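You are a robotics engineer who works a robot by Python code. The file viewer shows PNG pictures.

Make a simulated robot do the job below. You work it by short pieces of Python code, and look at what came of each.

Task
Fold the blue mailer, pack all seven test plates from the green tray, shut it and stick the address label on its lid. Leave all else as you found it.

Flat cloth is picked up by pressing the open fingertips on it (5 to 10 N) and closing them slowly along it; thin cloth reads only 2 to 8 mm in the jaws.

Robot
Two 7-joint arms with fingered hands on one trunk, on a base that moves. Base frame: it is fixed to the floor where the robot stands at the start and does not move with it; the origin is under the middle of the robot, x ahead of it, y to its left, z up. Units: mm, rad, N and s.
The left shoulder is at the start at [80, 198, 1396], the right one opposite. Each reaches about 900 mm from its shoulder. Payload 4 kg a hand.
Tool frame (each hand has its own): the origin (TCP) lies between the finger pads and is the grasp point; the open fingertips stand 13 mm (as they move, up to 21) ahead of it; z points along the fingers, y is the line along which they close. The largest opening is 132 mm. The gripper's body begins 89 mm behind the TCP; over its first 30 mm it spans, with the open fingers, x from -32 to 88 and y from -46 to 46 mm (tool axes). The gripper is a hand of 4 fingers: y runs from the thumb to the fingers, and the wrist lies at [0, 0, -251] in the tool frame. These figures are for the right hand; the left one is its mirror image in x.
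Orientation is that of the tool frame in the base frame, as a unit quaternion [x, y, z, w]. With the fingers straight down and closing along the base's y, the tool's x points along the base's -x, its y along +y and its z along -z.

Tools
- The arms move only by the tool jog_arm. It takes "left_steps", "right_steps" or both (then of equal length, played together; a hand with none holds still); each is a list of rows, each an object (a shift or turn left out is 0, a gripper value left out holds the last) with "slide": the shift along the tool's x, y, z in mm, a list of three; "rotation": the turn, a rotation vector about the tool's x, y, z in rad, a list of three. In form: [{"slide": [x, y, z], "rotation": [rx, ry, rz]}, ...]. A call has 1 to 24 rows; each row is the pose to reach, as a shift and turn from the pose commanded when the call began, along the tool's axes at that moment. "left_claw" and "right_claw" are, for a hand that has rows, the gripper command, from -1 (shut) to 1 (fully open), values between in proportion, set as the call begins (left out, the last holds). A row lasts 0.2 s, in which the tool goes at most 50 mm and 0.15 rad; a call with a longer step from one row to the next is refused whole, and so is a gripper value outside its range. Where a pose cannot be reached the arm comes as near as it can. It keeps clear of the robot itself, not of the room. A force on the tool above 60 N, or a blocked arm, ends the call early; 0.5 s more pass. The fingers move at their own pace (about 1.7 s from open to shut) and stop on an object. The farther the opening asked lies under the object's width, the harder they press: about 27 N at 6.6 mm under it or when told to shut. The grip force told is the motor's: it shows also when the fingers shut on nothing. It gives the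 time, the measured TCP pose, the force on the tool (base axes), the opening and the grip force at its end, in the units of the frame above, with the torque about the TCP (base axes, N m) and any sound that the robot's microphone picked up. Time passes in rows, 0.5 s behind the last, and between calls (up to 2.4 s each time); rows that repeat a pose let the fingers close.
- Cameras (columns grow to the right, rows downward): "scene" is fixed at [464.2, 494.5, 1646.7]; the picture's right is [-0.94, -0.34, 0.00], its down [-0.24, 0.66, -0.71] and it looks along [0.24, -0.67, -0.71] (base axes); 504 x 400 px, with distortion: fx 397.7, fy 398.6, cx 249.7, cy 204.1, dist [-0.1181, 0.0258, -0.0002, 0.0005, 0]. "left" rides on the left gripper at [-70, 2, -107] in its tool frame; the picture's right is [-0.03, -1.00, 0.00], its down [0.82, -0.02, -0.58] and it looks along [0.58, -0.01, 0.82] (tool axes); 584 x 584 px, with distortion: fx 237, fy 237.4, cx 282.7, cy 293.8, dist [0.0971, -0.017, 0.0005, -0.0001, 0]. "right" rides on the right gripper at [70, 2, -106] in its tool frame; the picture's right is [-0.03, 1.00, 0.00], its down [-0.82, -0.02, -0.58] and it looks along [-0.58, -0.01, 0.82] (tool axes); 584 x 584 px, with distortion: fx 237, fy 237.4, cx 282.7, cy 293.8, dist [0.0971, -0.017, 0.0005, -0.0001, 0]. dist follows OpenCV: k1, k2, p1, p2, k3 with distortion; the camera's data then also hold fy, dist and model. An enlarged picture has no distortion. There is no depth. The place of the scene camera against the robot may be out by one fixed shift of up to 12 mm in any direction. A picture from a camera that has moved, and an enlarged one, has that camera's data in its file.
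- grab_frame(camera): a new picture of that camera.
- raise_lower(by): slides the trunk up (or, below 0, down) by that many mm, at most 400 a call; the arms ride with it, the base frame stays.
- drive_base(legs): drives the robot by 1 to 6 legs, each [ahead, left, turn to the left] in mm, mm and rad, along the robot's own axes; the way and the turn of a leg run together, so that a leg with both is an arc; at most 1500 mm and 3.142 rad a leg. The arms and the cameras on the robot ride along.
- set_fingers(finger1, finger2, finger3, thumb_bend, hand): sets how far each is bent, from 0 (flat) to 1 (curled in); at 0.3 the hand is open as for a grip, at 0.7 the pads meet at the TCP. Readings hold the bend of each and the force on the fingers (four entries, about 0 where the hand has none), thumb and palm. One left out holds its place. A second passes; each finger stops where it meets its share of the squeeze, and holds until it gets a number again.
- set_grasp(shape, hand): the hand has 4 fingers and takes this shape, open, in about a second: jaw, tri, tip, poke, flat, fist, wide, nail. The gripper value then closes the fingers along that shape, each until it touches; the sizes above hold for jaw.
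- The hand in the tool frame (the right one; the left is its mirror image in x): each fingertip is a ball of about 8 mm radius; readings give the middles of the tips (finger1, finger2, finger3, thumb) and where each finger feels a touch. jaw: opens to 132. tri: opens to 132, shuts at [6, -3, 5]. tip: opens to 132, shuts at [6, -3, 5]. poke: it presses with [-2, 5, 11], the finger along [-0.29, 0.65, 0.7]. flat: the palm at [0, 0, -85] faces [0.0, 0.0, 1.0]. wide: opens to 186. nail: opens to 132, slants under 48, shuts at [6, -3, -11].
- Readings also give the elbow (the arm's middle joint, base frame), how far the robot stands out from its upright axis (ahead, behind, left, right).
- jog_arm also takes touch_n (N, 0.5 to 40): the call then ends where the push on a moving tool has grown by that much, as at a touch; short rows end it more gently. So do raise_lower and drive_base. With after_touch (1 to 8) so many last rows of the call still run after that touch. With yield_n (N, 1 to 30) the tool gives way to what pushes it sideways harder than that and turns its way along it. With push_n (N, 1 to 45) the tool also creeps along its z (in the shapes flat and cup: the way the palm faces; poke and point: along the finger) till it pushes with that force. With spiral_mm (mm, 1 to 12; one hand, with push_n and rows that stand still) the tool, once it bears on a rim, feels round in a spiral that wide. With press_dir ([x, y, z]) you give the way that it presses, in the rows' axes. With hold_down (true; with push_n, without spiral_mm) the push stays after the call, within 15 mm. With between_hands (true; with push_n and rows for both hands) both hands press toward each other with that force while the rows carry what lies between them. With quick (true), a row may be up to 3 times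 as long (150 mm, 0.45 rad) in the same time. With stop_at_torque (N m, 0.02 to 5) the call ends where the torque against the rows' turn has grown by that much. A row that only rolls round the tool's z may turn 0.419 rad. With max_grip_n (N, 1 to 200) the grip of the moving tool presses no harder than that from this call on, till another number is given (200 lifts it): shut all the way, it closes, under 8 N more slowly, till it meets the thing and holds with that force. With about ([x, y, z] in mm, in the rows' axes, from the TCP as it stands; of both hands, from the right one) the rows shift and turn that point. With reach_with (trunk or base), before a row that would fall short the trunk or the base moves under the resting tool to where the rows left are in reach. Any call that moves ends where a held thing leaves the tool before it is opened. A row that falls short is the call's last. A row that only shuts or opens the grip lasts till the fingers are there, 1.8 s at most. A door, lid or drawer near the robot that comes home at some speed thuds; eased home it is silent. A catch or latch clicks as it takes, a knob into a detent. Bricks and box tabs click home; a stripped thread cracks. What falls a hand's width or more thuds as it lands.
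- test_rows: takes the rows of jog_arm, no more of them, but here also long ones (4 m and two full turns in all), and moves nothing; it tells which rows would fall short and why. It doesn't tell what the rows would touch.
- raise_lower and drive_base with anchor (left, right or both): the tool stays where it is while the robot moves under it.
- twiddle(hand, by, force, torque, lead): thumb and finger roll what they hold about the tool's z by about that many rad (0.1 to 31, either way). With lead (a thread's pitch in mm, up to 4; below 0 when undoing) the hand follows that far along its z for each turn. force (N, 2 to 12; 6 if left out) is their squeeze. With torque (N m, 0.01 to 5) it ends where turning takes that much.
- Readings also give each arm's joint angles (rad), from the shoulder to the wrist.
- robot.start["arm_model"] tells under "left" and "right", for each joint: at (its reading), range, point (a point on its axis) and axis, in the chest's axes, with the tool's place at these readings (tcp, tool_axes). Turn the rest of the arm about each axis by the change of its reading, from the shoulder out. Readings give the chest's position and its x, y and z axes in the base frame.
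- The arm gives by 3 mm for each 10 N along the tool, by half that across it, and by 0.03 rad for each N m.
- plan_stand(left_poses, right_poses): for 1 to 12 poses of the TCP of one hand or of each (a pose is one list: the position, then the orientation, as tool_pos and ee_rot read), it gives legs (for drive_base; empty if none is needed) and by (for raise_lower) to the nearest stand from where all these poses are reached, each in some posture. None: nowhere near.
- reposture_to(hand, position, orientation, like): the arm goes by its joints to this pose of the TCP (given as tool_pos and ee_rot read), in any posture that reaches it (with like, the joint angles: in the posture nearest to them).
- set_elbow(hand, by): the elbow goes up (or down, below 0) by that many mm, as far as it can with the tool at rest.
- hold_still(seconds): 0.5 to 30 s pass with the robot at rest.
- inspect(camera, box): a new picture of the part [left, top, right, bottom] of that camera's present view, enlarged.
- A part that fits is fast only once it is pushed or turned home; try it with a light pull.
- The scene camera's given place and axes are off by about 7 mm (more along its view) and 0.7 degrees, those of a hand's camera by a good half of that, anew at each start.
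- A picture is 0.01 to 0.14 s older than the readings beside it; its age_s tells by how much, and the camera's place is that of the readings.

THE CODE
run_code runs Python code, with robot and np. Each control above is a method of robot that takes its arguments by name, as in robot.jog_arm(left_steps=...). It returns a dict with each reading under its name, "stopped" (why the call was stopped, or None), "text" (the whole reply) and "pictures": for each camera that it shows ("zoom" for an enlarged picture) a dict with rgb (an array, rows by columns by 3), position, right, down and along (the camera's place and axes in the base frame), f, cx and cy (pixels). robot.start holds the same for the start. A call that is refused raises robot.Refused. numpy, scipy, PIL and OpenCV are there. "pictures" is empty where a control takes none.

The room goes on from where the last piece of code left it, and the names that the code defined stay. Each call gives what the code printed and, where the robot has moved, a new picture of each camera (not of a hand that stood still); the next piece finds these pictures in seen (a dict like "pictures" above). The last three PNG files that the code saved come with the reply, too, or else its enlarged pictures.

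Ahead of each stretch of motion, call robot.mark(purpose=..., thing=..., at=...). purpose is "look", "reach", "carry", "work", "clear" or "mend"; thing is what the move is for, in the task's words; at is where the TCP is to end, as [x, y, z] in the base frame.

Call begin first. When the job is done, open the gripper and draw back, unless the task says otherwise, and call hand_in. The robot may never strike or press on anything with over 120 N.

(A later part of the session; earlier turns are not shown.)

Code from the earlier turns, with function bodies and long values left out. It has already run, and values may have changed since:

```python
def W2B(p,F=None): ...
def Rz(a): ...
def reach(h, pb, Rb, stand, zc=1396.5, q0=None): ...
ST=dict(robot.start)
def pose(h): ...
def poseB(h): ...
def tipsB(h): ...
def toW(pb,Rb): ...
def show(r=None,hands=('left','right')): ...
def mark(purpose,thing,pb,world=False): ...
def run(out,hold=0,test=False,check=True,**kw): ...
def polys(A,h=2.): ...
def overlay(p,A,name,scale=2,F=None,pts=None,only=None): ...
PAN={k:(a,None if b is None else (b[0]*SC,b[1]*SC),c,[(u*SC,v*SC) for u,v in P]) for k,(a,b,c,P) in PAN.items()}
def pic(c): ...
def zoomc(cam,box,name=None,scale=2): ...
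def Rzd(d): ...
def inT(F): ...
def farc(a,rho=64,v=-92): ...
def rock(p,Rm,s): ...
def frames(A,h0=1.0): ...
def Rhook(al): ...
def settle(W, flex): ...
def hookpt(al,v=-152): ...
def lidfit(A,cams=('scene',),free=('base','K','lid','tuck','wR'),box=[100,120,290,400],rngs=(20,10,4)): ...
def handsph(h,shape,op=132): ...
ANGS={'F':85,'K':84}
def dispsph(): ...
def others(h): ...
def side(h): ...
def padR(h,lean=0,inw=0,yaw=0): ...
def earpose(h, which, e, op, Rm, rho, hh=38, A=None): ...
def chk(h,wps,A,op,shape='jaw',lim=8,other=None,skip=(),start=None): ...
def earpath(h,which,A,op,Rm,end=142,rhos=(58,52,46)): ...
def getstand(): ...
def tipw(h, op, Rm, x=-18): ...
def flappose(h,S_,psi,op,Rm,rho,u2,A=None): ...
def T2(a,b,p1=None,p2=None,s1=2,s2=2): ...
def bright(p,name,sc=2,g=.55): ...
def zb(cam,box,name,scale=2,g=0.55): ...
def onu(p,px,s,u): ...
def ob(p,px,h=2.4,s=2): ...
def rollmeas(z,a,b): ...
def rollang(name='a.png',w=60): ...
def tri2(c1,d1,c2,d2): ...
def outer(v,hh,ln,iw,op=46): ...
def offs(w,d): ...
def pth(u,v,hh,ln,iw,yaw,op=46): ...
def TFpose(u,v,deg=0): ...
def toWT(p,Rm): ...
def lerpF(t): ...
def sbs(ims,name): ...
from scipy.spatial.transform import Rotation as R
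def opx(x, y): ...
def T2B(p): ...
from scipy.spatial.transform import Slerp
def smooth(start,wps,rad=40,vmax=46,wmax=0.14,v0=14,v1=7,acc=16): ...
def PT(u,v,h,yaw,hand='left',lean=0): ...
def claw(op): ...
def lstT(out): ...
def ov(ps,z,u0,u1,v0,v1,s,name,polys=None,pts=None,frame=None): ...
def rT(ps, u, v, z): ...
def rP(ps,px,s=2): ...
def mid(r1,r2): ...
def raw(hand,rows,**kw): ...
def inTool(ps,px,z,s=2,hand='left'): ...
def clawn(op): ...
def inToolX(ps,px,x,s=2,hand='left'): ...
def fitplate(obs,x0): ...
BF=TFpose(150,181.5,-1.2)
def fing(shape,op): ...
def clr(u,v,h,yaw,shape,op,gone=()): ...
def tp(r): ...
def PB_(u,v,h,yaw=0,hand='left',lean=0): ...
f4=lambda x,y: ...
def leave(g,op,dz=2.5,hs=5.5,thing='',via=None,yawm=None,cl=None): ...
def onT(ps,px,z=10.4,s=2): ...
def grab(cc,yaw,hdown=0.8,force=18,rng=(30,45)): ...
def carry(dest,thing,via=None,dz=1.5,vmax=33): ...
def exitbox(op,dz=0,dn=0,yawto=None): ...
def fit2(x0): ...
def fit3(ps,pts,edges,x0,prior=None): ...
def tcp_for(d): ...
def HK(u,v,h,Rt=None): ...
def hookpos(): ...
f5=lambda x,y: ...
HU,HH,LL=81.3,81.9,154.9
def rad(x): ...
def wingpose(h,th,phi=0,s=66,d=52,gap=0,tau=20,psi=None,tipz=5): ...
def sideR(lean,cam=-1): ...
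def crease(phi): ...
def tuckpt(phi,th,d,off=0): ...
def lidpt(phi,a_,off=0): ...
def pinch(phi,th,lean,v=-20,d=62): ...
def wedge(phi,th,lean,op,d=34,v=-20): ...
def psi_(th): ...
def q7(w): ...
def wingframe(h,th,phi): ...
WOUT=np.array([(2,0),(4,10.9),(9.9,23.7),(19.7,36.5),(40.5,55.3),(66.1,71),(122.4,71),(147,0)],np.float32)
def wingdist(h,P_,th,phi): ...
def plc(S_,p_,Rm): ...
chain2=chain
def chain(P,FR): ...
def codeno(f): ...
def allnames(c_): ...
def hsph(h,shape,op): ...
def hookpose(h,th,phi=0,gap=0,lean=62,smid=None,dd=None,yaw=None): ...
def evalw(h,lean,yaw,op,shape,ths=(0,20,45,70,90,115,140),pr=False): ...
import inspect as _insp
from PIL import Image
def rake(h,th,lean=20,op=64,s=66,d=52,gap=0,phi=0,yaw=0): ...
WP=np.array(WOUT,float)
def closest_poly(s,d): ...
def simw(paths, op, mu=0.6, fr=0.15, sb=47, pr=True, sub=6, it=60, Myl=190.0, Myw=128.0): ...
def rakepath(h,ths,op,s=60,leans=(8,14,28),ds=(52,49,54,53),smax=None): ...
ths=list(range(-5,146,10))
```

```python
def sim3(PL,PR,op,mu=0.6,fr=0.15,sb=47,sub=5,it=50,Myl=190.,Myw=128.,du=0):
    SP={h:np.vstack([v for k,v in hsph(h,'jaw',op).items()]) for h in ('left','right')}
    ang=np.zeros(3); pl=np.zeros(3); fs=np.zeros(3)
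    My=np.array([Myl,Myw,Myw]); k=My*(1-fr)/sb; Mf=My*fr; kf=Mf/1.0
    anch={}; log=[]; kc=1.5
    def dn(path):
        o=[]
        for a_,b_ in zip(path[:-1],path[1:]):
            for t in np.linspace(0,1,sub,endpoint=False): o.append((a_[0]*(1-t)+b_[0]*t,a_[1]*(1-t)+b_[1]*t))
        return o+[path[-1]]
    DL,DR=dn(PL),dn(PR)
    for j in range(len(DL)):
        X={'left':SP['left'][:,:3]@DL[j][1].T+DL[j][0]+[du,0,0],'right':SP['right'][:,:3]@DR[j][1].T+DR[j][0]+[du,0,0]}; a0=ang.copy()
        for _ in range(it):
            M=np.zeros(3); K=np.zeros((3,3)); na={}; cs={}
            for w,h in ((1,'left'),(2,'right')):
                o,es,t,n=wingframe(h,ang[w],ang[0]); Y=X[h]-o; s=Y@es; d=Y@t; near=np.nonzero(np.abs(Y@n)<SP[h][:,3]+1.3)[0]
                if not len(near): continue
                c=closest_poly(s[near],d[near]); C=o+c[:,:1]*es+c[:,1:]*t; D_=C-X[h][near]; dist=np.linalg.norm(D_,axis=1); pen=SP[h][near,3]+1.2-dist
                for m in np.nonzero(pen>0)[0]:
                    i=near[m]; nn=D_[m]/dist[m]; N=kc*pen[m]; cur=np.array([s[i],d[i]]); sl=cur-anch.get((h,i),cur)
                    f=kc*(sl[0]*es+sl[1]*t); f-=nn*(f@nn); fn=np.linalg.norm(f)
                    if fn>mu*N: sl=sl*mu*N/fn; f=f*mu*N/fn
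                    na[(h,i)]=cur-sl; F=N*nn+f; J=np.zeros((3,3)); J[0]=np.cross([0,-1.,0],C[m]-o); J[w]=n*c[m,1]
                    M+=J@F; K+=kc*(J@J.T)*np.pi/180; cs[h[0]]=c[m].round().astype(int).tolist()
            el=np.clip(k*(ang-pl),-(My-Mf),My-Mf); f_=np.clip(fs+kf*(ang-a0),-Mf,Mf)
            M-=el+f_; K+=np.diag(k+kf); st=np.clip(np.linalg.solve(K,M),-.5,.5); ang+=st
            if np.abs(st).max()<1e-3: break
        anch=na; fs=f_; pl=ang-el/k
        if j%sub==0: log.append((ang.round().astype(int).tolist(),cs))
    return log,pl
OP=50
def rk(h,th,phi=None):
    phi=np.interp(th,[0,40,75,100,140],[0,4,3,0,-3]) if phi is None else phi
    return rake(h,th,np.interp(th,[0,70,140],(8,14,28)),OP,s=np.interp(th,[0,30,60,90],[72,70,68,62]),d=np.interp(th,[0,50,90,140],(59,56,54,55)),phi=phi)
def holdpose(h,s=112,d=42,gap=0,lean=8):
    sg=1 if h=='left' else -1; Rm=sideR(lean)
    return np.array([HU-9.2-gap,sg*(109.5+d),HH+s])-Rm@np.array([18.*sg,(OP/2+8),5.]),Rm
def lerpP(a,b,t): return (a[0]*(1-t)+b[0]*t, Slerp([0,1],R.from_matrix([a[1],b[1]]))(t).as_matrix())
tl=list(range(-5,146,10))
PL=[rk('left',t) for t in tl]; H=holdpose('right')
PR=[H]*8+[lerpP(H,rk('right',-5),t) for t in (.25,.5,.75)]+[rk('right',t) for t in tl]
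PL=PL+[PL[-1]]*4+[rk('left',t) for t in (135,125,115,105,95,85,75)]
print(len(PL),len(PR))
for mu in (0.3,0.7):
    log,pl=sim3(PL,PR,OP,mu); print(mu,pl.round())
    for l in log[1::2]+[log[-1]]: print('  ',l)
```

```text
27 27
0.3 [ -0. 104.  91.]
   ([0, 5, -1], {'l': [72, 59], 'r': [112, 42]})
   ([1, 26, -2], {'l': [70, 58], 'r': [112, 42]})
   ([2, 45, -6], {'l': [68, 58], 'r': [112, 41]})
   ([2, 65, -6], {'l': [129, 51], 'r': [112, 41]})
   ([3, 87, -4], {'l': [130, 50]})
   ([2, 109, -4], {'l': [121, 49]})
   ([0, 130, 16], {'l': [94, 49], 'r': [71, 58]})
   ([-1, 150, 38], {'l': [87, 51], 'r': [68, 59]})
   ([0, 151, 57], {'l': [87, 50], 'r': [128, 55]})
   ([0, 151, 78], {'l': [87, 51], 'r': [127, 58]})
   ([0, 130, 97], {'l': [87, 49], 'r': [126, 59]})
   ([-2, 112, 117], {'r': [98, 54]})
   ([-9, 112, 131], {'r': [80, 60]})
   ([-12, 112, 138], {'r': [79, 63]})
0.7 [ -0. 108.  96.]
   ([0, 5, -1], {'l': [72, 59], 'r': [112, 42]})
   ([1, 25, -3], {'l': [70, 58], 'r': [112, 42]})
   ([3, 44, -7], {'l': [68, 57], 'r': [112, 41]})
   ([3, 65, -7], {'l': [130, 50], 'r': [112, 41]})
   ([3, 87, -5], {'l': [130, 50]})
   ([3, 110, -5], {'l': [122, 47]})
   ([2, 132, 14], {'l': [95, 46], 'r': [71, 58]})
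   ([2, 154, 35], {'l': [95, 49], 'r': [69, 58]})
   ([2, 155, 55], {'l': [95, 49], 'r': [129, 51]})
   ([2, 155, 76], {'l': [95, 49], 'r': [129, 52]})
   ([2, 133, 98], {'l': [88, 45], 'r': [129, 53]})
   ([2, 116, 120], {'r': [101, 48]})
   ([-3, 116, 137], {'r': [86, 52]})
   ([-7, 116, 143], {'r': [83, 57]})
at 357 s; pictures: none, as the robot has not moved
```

```python
SHW={'left':('nail',46),'right':('jaw',50)}
def tipl(h,front=False):
    sg=1 if h=='left' else -1; c_=chain2(*SHW[h])[0]; return np.array([18.*sg,(1 if front else -1)*c_[0],c_[1]])
def rk(h,th,phi=None,gap=0):
    phi=np.interp(th,[0,40,75,100,140],[0,3,3,0,-3]) if phi is None else phi
    Rm=sideR(np.interp(th,[0,70,140],(12,18,30) if h=='left' else (9,14,28))); o,es,t,n=wingframe(h,th,phi)
    s=np.interp(th,[0,30,60,90],[78,76,72,68] if h=='left' else [72,70,68,62]); d=np.interp(th,[0,50,90,140],(59,56,54,55))
    return o+s*es+d*t-n*(9.2+gap)-Rm@tipl(h),Rm
def sim3(PL,PR,mu=0.6,fr=0.15,sb=47,sub=5,it=50,Myl=190.,Myw=128.,du=0):
    SP={h:np.vstack([v for k,v in hsph(h,*SHW[h]).items()]) for h in ('left','right')}
    ang=np.zeros(3); pl=np.zeros(3); fs=np.zeros(3)
    My=np.array([Myl,Myw,Myw]); k=My*(1-fr)/sb; Mf=My*fr; kf=Mf/1.0
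    anch={}; log=[]; kc=1.5
    def dn(path):
        o=[]
        for a_,b_ in zip(path[:-1],path[1:]):
            for t in np.linspace(0,1,sub,endpoint=False): o.append((a_[0]*(1-t)+b_[0]*t,a_[1]*(1-t)+b_[1]*t))
        return o+[path[-1]]
    DL,DR=dn(PL),dn(PR)
    for j in range(len(DL)):
        X={'left':SP['left'][:,:3]@DL[j][1].T+DL[j][0]+[du,0,0],'right':SP['right'][:,:3]@DR[j][1].T+DR[j][0]+[du,0,0]}; a0=ang.copy()
        for _ in range(it):
            M=np.zeros(3); K=np.zeros((3,3)); na={}; cs={}
            for w,h in ((1,'left'),(2,'right')):
                o,es,t,n=wingframe(h,ang[w],ang[0]); Y=X[h]-o; s=Y@es; d=Y@t; near=np.nonzero(np.abs(Y@n)<SP[h][:,3]+1.3)[0]
                if not len(near): continue
                c=closest_poly(s[near],d[near]); C=o+c[:,:1]*es+c[:,1:]*t; D_=C-X[h][near]; dist=np.linalg.norm(D_,axis=1); pen=SP[h][near,3]+1.2-dist
                for m in np.nonzero(pen>0)[0]:
                    i=near[m]; nn=D_[m]/dist[m]; N=kc*pen[m]; cur=np.array([s[i],d[i]]); sl=cur-anch.get((h,i),cur)
                    f=kc*(sl[0]*es+sl[1]*t); f-=nn*(f@nn); fn=np.linalg.norm(f)
                    if fn>mu*N: sl=sl*mu*N/fn; f=f*mu*N/fn
                    na[(h,i)]=cur-sl; F=N*nn+f; J=np.zeros((3,3)); J[0]=np.cross([0,-1.,0],C[m]-o); J[w]=n*c[m,1]
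                    M+=J@F; K+=kc*(J@J.T)*np.pi/180; cs[h[0]]=c[m].round().astype(int).tolist()
            el=np.clip(k*(ang-pl),-(My-Mf),My-Mf); f_=np.clip(fs+kf*(ang-a0),-Mf,Mf)
            M-=el+f_; K+=np.diag(k+kf); st=np.clip(np.linalg.solve(K,M),-.5,.5); ang+=st
            if np.abs(st).max()<1e-3: break
        anch=na; fs=f_; pl=ang-el/k
        if j%sub==0: log.append((ang.round().astype(int).tolist(),cs))
    return log,pl
print(chain2('nail',46))
tlL=list(np.linspace(-5,135,15)); tlR=list(np.linspace(-5,143,16)); H=holdpose('right',lean=9)
PL=[rk('left',t) for t in tlL]; PR=[H]*8+[lerpP(H,rk('right',-5),t) for t in (.25,.5,.75)]+[rk('right',t) for t in tlR]
PL=PL+[PL[-1]]*5+[rk('left',t) for t in (127,119,110,101,92,83,75)]
for mu,du in ((0.3,0),(0.7,0),(0.7,3),(0.7,-3)):
    log,pl=sim3(PL,PR,mu,du=du); print(mu,du,pl.round())
    print('  ',[l[0] for l in log[1::2]+[log[-1]]])
    if mu==.7 and du==0: print([l[1] for l in log[1::2]])
def mind(h,w,shape,op,th=0,phi=0):
    """min clearance of hand spheres (box-frame pose) to wing h, lid+tuck, walls"""
    A_=np.vstack(list(plc(hsph(h,shape,op),*w).values()))
    dw=wingdist(h,A_,th,phi)[0].min()
    o,es,t,n=wingframe(h,0,phi); X=A_[:,:3]-[HU,0,HH]
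    dl=(np.sqrt((X@n)**2+np.maximum(0,np.abs(X[:,1])-109.5)**2+np.maximum(0,np.maximum(-(X@es),X@es-230))**2)-A_[:,3]-1.2).min()
    e=np.minimum(np.hypot(np.maximum(0,np.abs(np.abs(A_[:,1])-117)-4.5),np.maximum(0,np.abs(A_[:,0])-83)),np.hypot(np.maximum(0,np.abs(np.abs(A_[:,0])-81)-2),np.maximum(0,np.abs(A_[:,1])-121)))
    db=(np.hypot(e,np.maximum(0,A_[:,2]-83))-A_[:,3]).min()
    return round(dw),round(dl),round(db)
def toB(w): return W2B(w[0]),Rz(-BF[1])@w[1]
w0=pose('left'); pb,Rb=poseB('left')
a=rk('left',0); preL=(a[0]+[20,52,0],a[1]); print('preL',preL[0].round(), 'H',H[0].round())
wd=toW(pb,Rb); R0=padR('left',0,0,0)
def mixR(A_,B_,t): return Slerp([0,1],R.from_matrix([A_,B_]))(t).as_matrix()
pathL=[wd]+smooth(wd,[toW(np.array([pb[0],pb[1],112]),R0),toW(np.array([-8,70,135.]),mixR(R0,a[1],.22)),toW(np.array([5,215,160.]),mixR(R0,a[1],.72)),toW(*preL)],rad=[22,60,45],v0=10,v1=8)
preR=(H[0]+[-22,-62,0],H[1]); print('preR',preR[0].round())
pathR=smooth(pose('right'),[toW(*preR)],v0=8,v1=8)
print(len(pathL),len(pathR))
print([mind('left',toB(w),'nail',46) for w in pathL]); print([mind('right',toB(w),'jaw',50) for w in pathR])
n_=len(pathL); pathR=[pose('right')]*(n_-len(pathR))+pathR
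run({'left':pathL,'right':pathR},test=True)
```

```text
[[ 31.  -11.    8. ]
 [ 50.5 -20.    9. ]
 [ 59.  -53.   11. ]
 [ 40.  -95.   12. ]]
0.3 0 [-0. 98. 89.]
   [[0, 5, -1], [1, 25, -3], [3, 44, -6], [3, 65, -7], [3, 87, -5], [1, 112, -5], [-3, 133, 18], [-3, 144, 39], [-2, 145, 59], [-3, 144, 78], [-3, 126, 96], [-4, 106, 114], [-9, 106, 130], [-12, 106, 136]]
0.7 0 [ -0. 103.  95.]
   [[0, 5, -1], [1, 25, -3], [3, 44, -7], [3, 64, -8], [3, 87, -6], [2, 113, -6], [1, 138, 14], [0, 149, 36], [0, 150, 55], [1, 150, 76], [1, 131, 96], [0, 111, 117], [-2, 111, 136], [-6, 111, 142]]
[{'l': [78, 59], 'r': [112, 42]}, {'l': [76, 58], 'r': [112, 42]}, {'l': [74, 56], 'r': [112, 41]}, {'l': [130, 49], 'r': [112, 41]}, {'l': [130, 49]}, {'l': [120, 40]}, {'l': [100, 42], 'r': [71, 58]}, {'l': [94, 44], 'r': [69, 58]}, {'l': [94, 43], 'r': [128, 54]}, {'l': [94, 43], 'r': [128, 55]}, {'l': [93, 40], 'r': [127, 56]}, {'r': [100, 50]}, {'r': [93, 53]}]
0.7 3 [ -0. 104.  96.]
   [[-1, 3, -1], [0, 23, -5], [2, 43, -8], [2, 64, -9], [2, 87, -7], [1, 114, -7], [0, 139, 13], [-1, 150, 35], [-1, 151, 55], [-1, 151, 76], [-1, 131, 96], [-1, 112, 117], [-4, 112, 136], [-7, 112, 143]]
0.7 -3 [ -0. 103.  94.]
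   [[2, 6, 0], [3, 26, -3], [4, 44, -7], [5, 64, -7], [5, 87, -6], [4, 113, -6], [2, 137, 15], [2, 149, 36], [2, 149, 55], [2, 150, 76], [2, 130, 96], [2, 111, 117], [-1, 111, 135], [-5, 111, 141]]
preL [ 82. 238. 143.] H [ 104. -170.  204.]
preR [  82. -232.  204.]
18 15
[(100, 29, 4), (100, 29, 7), (100, 29, 15), (96, 29, 43), (70, 32, 62), (47, 36, 59), (39, 38, 57), (33, 42, 63), (27, 45, 61), (22, 49, 66), (21, 58, 73), (23, 67, 82), (24, 73, 91), (26, 74, 99), (28, 72, 103), (33, 73, 106), (38, 74, 109), (38, 74, 110)]
[(83, 132, 160), (79, 128, 159), (74, 124, 157), (68, 120, 156), (64, 117, 152), (60, 114, 148), (56, 111, 145), (52, 109, 142), (49, 99, 140), (45, 90, 138), (42, 82, 137), (40, 75, 137), (38, 71, 136), (37, 68, 136), (36, 67, 136)]
TEST 18 rows: every row is in reach
at 357 s; pictures: scene
```

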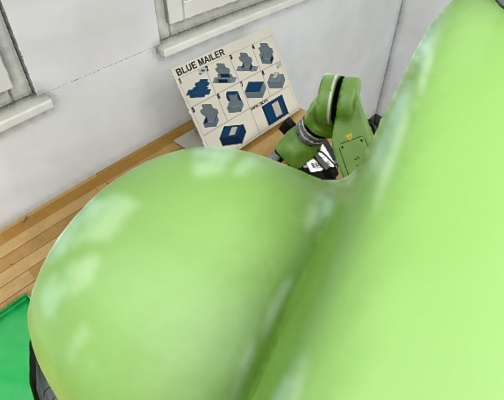

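```python
mark('clear','last test plate in the mailer',preL[0])
r=run({'left':offs(pathL,np.array([0,0,1.])),'right':pathR},left_claw=clawn(46),right_claw=claw(50),max_grip_n=200); show(r)
print(tipsB('left')); print(tipsB('right'))
print(ANGS); print({k:v for k,v in PAN.items() if k in('lid','tuck','wL','wR')})
```

```text
stopped: None | t 361.9
  > left joints allow a turn about the tool's z of: [2.094, -4.189]
  > right joints allow a turn about the tool's z of: [4.363, -1.92]
left B [ 85.5 239.9 141.9] z [ 0.2   0.   -0.98] y [-0.98  0.   -0.2 ] F [-0.7  0.   0.2] open 44.5 ff [0.0, 0.0, 0.1, 0.1, 0.0, 0.0] q [ 0.11 -0.31  1.08  1.27  2.31  2.32 -0.98]
right B [  82.3 -230.8  204.5] z [ 0.16 -0.   -0.99] y [-0.99 -0.   -0.16] F [-1.1  0.4 -1.1] open 49.4 ff [0.0, 0.0, 0.0, 0.0, 0.0, 0.1] q [ 0.08 -0.4   1.43  1.09  2.13  2.54 -1.08]
[[ 53.84402671 258.17020557 146.60255327]
 [ 52.34566145 222.17293283 146.56710406]
 [112.94185068 221.84476517 159.20253666]
 [113.26675746 258.74451865 158.9960691 ]]
[[  51.28584233 -249.26877756  193.69695454]
 [  49.97494399 -212.87150529  194.38985954]
 [ 116.10379146 -212.54024018  204.53706583]
 [ 116.26709916 -249.54184077  204.06284556]]
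{'F': 88.4, 'K': 88.3, 'eKR': 90, 'eFR': 90, 'SR': 90, 'rR': 91, 'IR': 89, 'eKL': 89, 'lid': -1, 'eFL': 90, 'tuck': 4, 'SL': 90, 'rL': 80, 'IL': 100}
{'lid': ('K', (np.float64(159.8528119869609), np.float64(0.0)), (0, -1), [(np.float64(159.8528119869609), np.float64(-109.5287785836584)), (np.float64(314.77189520889215), np.float64(-109.5287785836584)), (np.float64(314.77189520889215), np.float64(109.5287785836584)), (np.float64(159.8528119869609), np.float64(109.5287785836584))]), 'tuck': ('lid', (np.float64(314.77189520889215), np.float64(0.0)), (0, -1), [(np.float64(314.77189520889215), np.float64(-104.59504981862874)), (np.float64(370.0296573772243), np.float64(-104.59504981862874)), (np.float64(383.84409791930733), np.float64(-98.67457530059315)), (np.float64(389.76457243734296), np.float64(-84.86013475851011)), (np.float64(389.76457243734296), np.float64(84.86013475851011)), (np.float64(383.84409791930733), np.float64(98.67457530059315)), (np.float64(370.0296573772243), np.float64(104.59504981862874)), (np.float64(314.77189520889215), np.float64(104.59504981862874))]), 'wL': ('lid', (np.float64(0.0), np.float64(109.5287785836584)), (1, 0), [(np.float64(161.82630349297276), np.float64(109.5287785836584)), (np.float64(163.79979499898462), np.float64(120.38298186672364)), (np.float64(169.72026951702023), np.float64(133.21067665580074)), (np.float64(179.58772704707954), np.float64(146.03837144487787)), (np.float64(200.30938786020408), np.float64(164.78654075199054)), (np.float64(225.9647774383583), np.float64(180.57447280008546)), (np.float64(282.2092853596964), np.float64(180.57447280008546)), (np.float64(306.8779291848447), np.float64(109.5287785836584))]), 'wR': ('lid', (np.float64(0.0), np.float64(-109.5287785836584)), (-1, 0), [(np.float64(161.82630349297276), np.float64(-109.5287785836584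)), (np.float64(163.79979499898462), np.float64(-120.38298186672364)), (np.float64(169.72026951702023), np.float64(-133.21067665580074)), (np.float64(179.58772704707954), np.float64(-146.03837144487787)), (np.float64(200.30938786020408), np.float64(-164.78654075199054)), (np.float64(225.9647774383583), np.float64(-180.57447280008546)), (np.float64(282.2092853596964), np.float64(-180.57447280008546)), (np.float64(306.8779291848447), np.float64(-109.5287785836584))])}
at 362 s; pictures: scene, right, left
```

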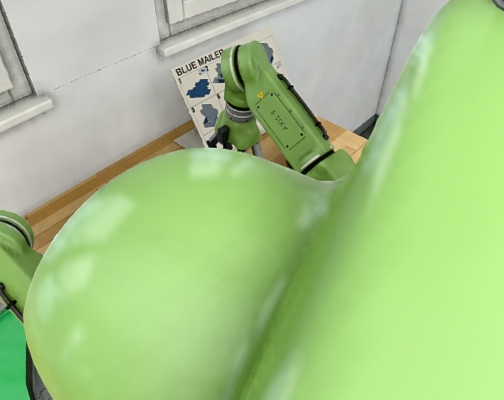

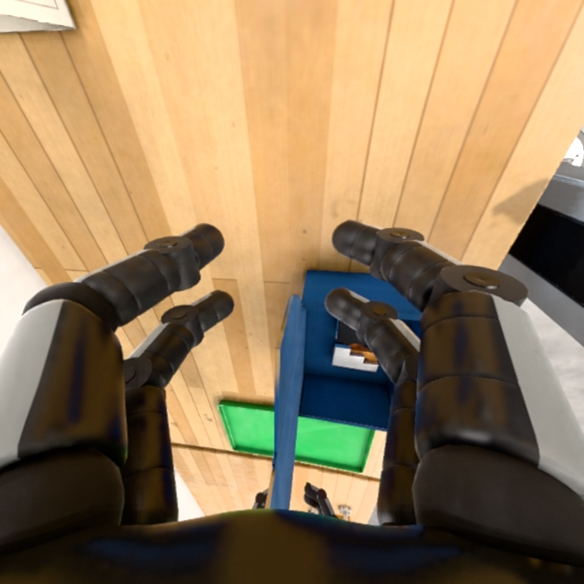

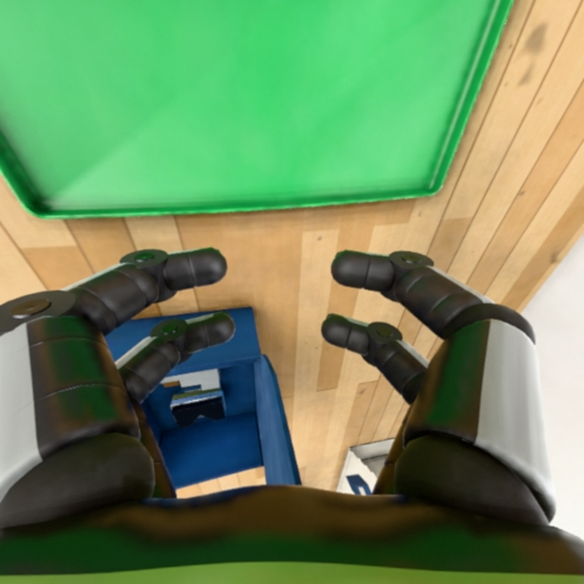

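```python
for h in ('left','right'):
    p=zoomc(h,[170,250,410,490]) if False else None
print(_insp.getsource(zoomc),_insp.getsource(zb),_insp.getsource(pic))
pl_=pic('left'); pr_=pic('right')
overlay(pl_,ANGS,'ovl.png',2,only=['lid','tuck','wL','wR','F','K']); overlay(pr_,ANGS,'ovr.png',2,only=['lid','tuck','wL','wR','F','K'])
```

```text
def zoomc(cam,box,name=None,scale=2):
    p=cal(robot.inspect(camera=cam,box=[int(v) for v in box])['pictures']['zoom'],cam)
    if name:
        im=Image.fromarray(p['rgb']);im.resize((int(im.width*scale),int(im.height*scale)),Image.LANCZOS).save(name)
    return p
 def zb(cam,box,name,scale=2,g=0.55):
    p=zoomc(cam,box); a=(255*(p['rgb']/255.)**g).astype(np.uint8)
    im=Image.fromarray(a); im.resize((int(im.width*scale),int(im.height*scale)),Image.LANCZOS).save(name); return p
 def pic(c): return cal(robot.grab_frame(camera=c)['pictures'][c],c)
at 362 s; pictures: ovl.png, ovr.png
```

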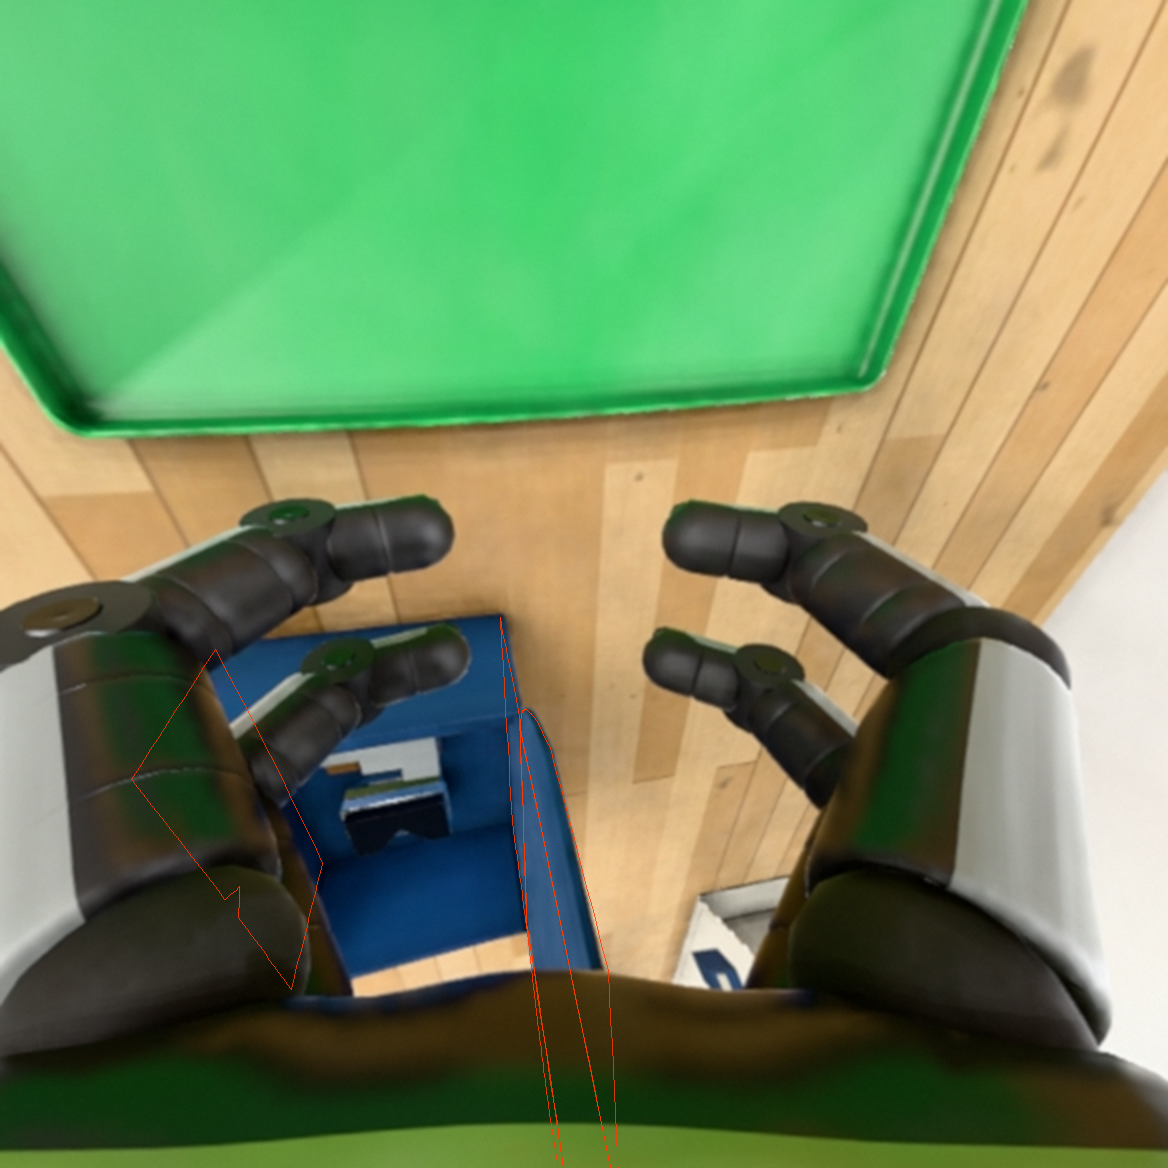

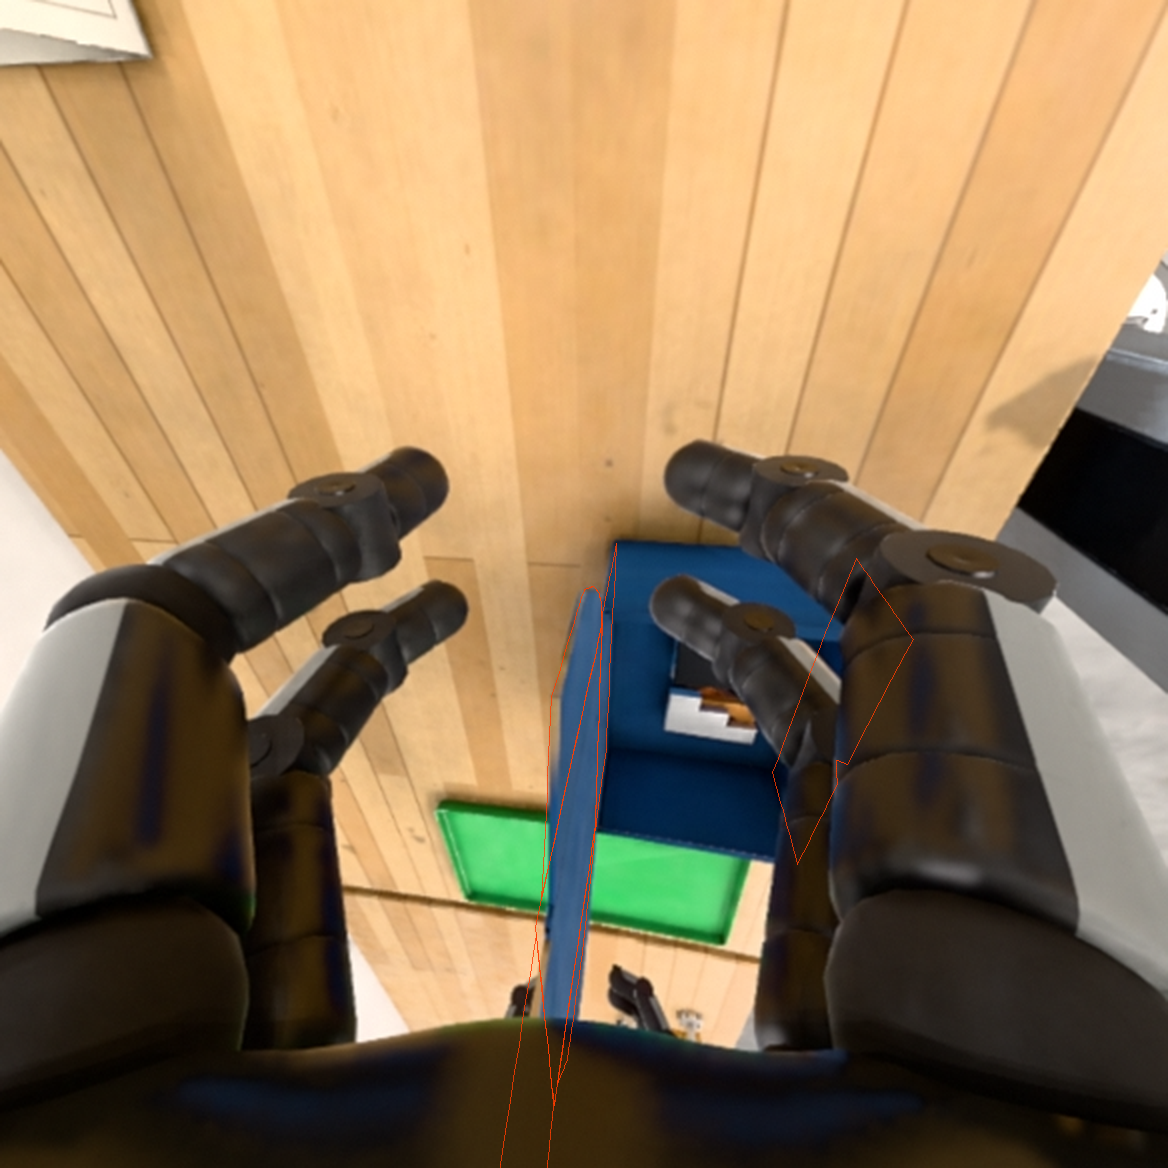

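```python
H=holdpose('right',lean=9,gap=-1)
tlL=[-3,4,13,23,34,45,56,67,78,89,100,110,118,124,127]
aL=rk('left',0,gap=12); 
PL=[lerpP(preL,aL,t) for t in (.1,.35,.68,.93)]+[rk('left',0,gap=8)]+[rk('left',t) for t in tlL]
hR=(H[0]+[-9,0,0],H[1])
PR=[lerpP(preR,hR,t) for t in (.1,.35,.68,.93)]+[lerpP(hR,H,.6)]+[H]*7+[lerpP(H,rk('right',-3),t) for t in (.12,.4,.72,.93)]+[rk('right',t) for t in (2,10,17,21)]
print(len(PL),len(PR)); print([mind('left',w,'nail',46) for w in PL[:6]],[mind('right',w,'jaw',50) for w in PR[:6]])
log,pl=sim3(PL,PR,0.6); print([l[0] for l in log])
mark('work','left wing of the mailer lid',PL[-1][0])
r=run({'left':[toW(*w) for w in PL],'right':[toW(*w) for w in PR]}); show(r)
```

```text
20 20
[(36, 70, 106), (25, 58, 95), (15, 43, 82), (13, 33, 74), (8, 33, 71), (3, 37, 71)] [(31, 60, 132), (19, 44, 123), (12, 23, 114), (9, 7, 108), (3, 3, 107), (-1, 4, 107)]
[[0, 0, 0], [0, 0, 0], [0, 0, 0], [0, 0, 0], [0, 0, 0], [0, 0, 0], [0, 4, -1], [0, 13, -2], [1, 23, -3], [2, 33, -6], [3, 44, -8], [3, 55, -8], [3, 66, -6], [4, 79, -6], [3, 92, -6], [2, 107, -6], [2, 120, 0], [1, 130, 9], [1, 137, 17], [1, 140, 21]]
stopped: None | t 366.4
  > left joints allow a turn about the tool's z of: [2.793, -3.316]
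  > right joints allow a turn about the tool's z of: [4.189, -2.269]
left B [  9.2 103.3 125. ] z [ 0.47 -0.   -0.88] y [-0.88 -0.   -0.47] F [-0.9  3.2 -1.3] open 44.5 ff [0.0, 0.0, 3.0, 0.0, 0.0, 0.0] q [-0.38 -0.65  0.82  1.86  2.36  1.91 -0.29]
right B [  33.8 -184.   150.9] z [ 0.18  0.   -0.98] y [-0.98  0.01 -0.18] F [ 0.9 -1.6  1.3] open 49.3 ff [0.1, 0.0, 2.9, 0.0, 0.0, 0.1] q [-0.04 -0.58  1.25  1.39  2.22  2.41 -0.85]
at 366 s; pictures: scene, right, left
```

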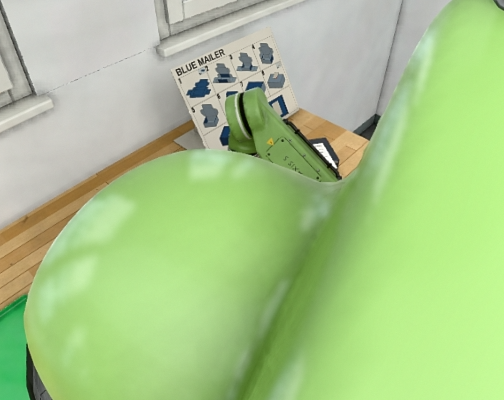

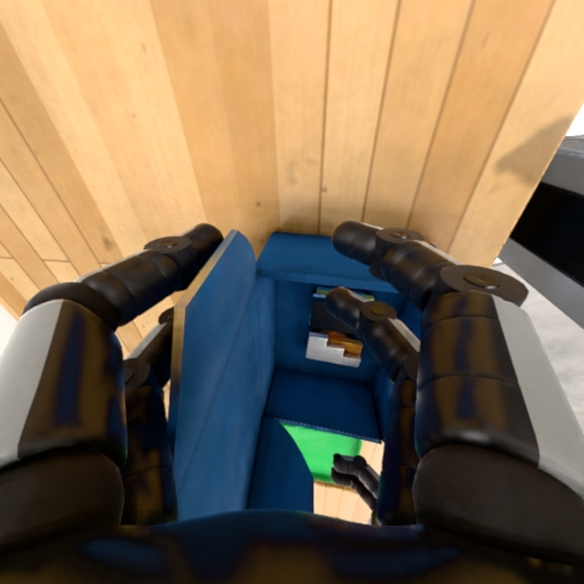

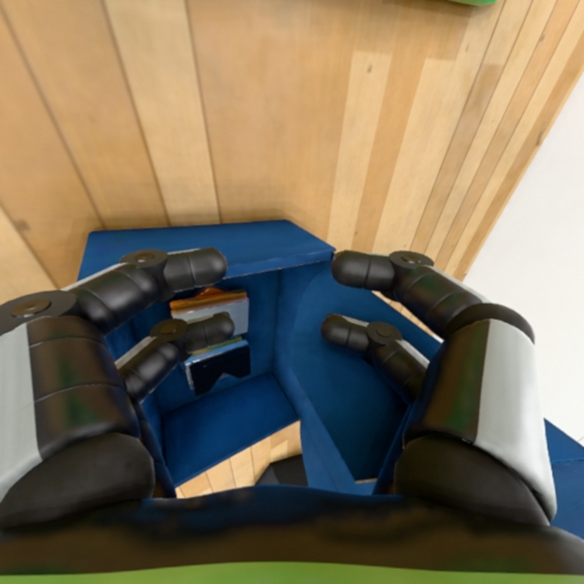

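```python
pl_=pic('left'); pr_=pic('right')
A=dict(ANGS,lid=1,wL=140,wR=21)
def ovb(p,A,name,only=['lid','tuck','wL','wR','F','K'],g=0.6,scale=2):
    q=dict(p); q['rgb']=(255*(p['rgb']/255.)**g).astype(np.uint8); overlay(q,A,name,scale,only=only)
ovb(pl_,A,'ovl.png'); ovb(pr_,A,'ovr.png')
```

```text
at 366 s; pictures: ovl.png, ovr.png
```

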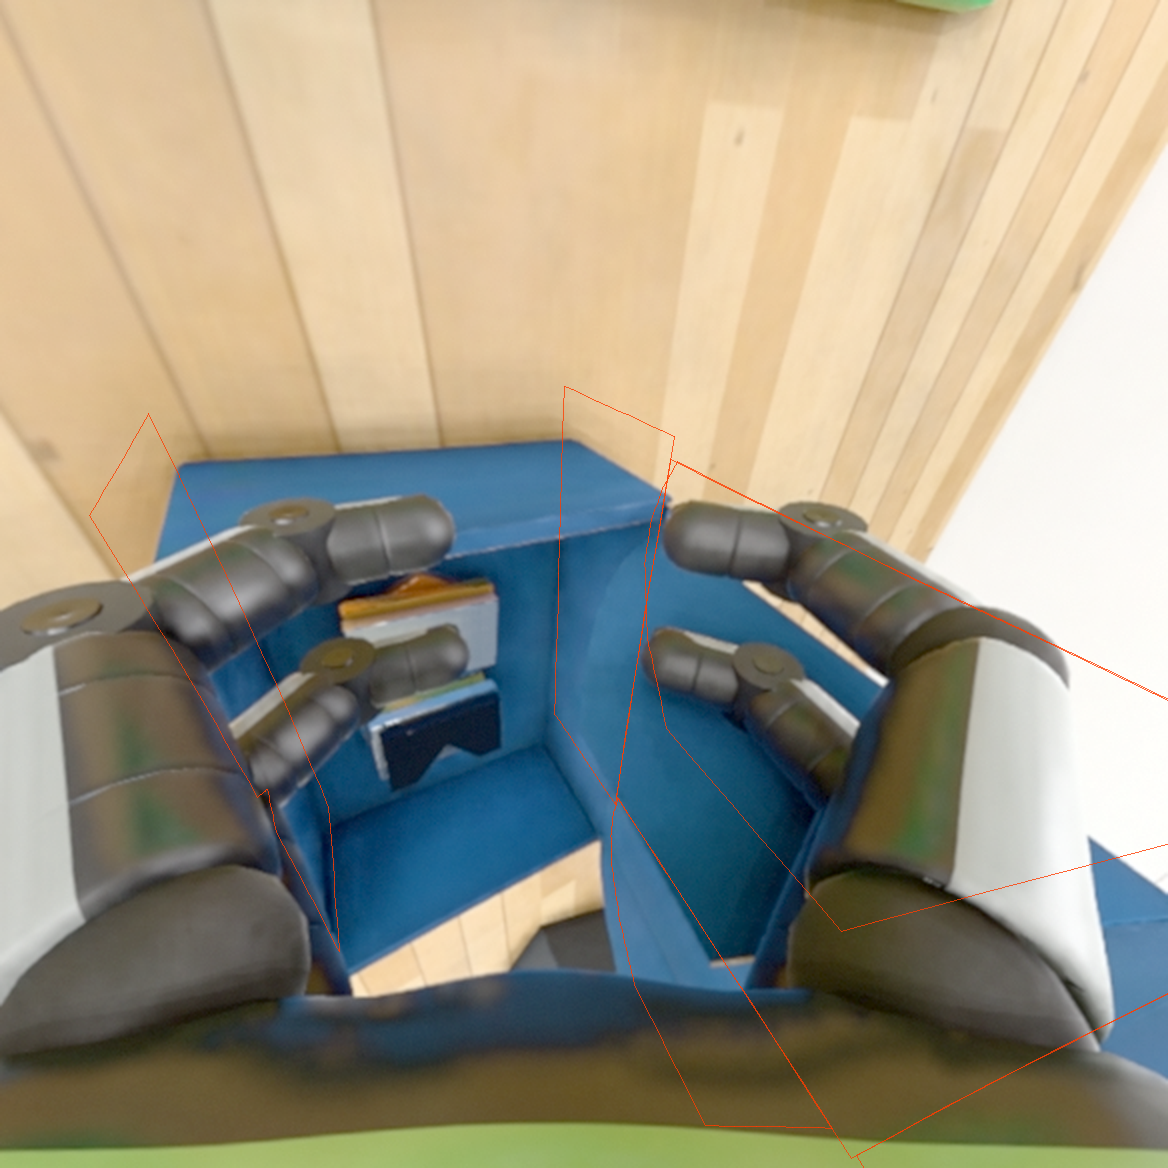

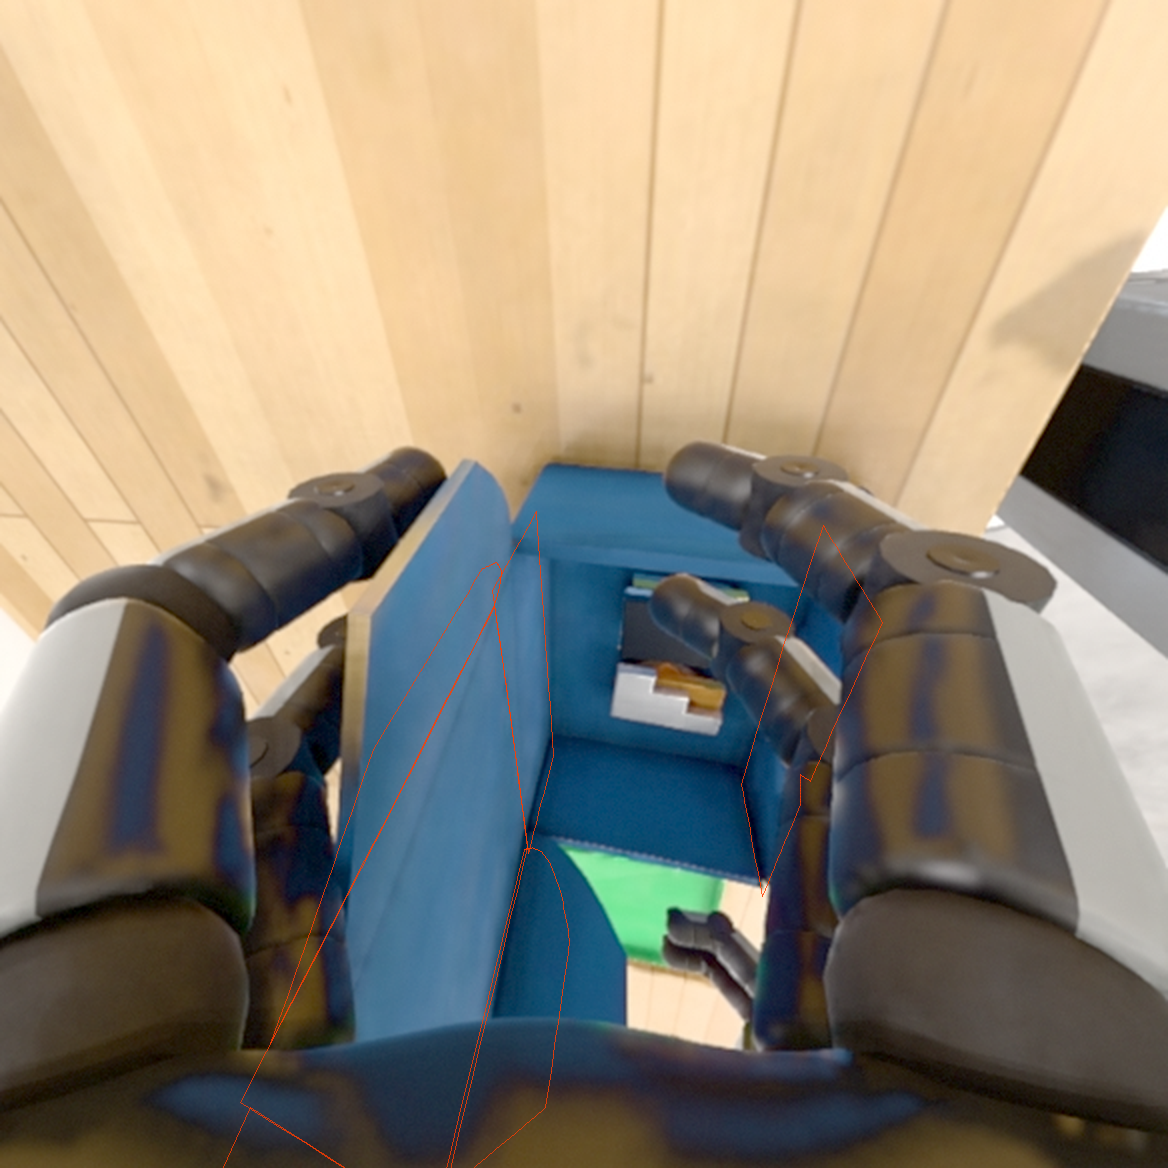

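```python
PP=polys(ANGS)
for k in ('SL','SR','IL','IR','K','F'): print(k,np.array(PP[k]).round(1).tolist())
print(PAN['SL'][3],PAN['SR'][3])
z1=zb('left',[60,190,360,490],'z1.png',2); z2=zb('right',[150,200,450,500],'z2.png',2); print(z1['rgb'].shape)
```

```text
SL [[-79.9, 118.4, 1.0], [-79.9, 118.4, 82.9], [79.9, 118.4, 82.9], [79.9, 118.4, 1.0]]
SR [[-79.9, -118.4, 1.0], [-79.9, -118.4, 82.9], [79.9, -118.4, 82.9], [79.9, -118.4, 1.0]]
IL [[-76.0, 114.6, 83.9], [-73.0, 114.6, 5.0], [-56.2, 114.6, 5.0], [-54.3, 114.6, 2.0], [-28.6, 114.6, 2.0], [-26.6, 114.6, 5.0], [26.6, 114.6, 5.0], [28.6, 114.6, 2.0], [54.3, 114.6, 2.0], [56.2, 114.6, 5.0], [73.0, 114.6, 5.0], [76.0, 114.6, 83.9]]
IR [[-76.0, -114.5, 82.8], [-73.0, -114.5, 3.9], [-56.2, -114.5, 3.9], [-54.3, -114.5, 0.9], [-28.6, -114.5, 0.9], [-26.6, -114.5, 3.9], [26.6, -114.5, 3.9], [28.6, -114.5, 0.9], [54.3, -114.5, 0.9], [56.2, -114.5, 3.9], [73.0, -114.5, 3.9], [76.0, -114.5, 82.8]]
K [[77.9, -117.9, 1.0], [80.3, -117.9, 81.9], [80.3, 117.9, 81.9], [77.9, 117.9, 1.0]]
F [[-77.9, -117.9, 1.0], [-80.2, -117.9, 80.9], [-80.2, -10.9, 80.9], [-79.9, 0.0, 70.1], [-80.2, 10.9, 80.9], [-80.2, 117.9, 80.9], [-77.9, 117.9, 1.0]]
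[(np.float64(-79.92640599348044), np.float64(119.3962361137177)), (np.float64(-79.92640599348044), np.float64(201.29613361321003)), (np.float64(79.92640599348044), np.float64(201.29613361321003)), (np.float64(79.92640599348044), np.float64(119.3962361137177))] [(np.float64(-79.92640599348044), np.float64(-119.3962361137177)), (np.float64(-79.92640599348044), np.float64(-201.29613361321003)), (np.float64(79.92640599348044), np.float64(-201.29613361321003)), (np.float64(79.92640599348044), np.float64(-119.3962361137177))]
(584, 584, 3)
at 366 s; pictures: z1.png, z2.png
```

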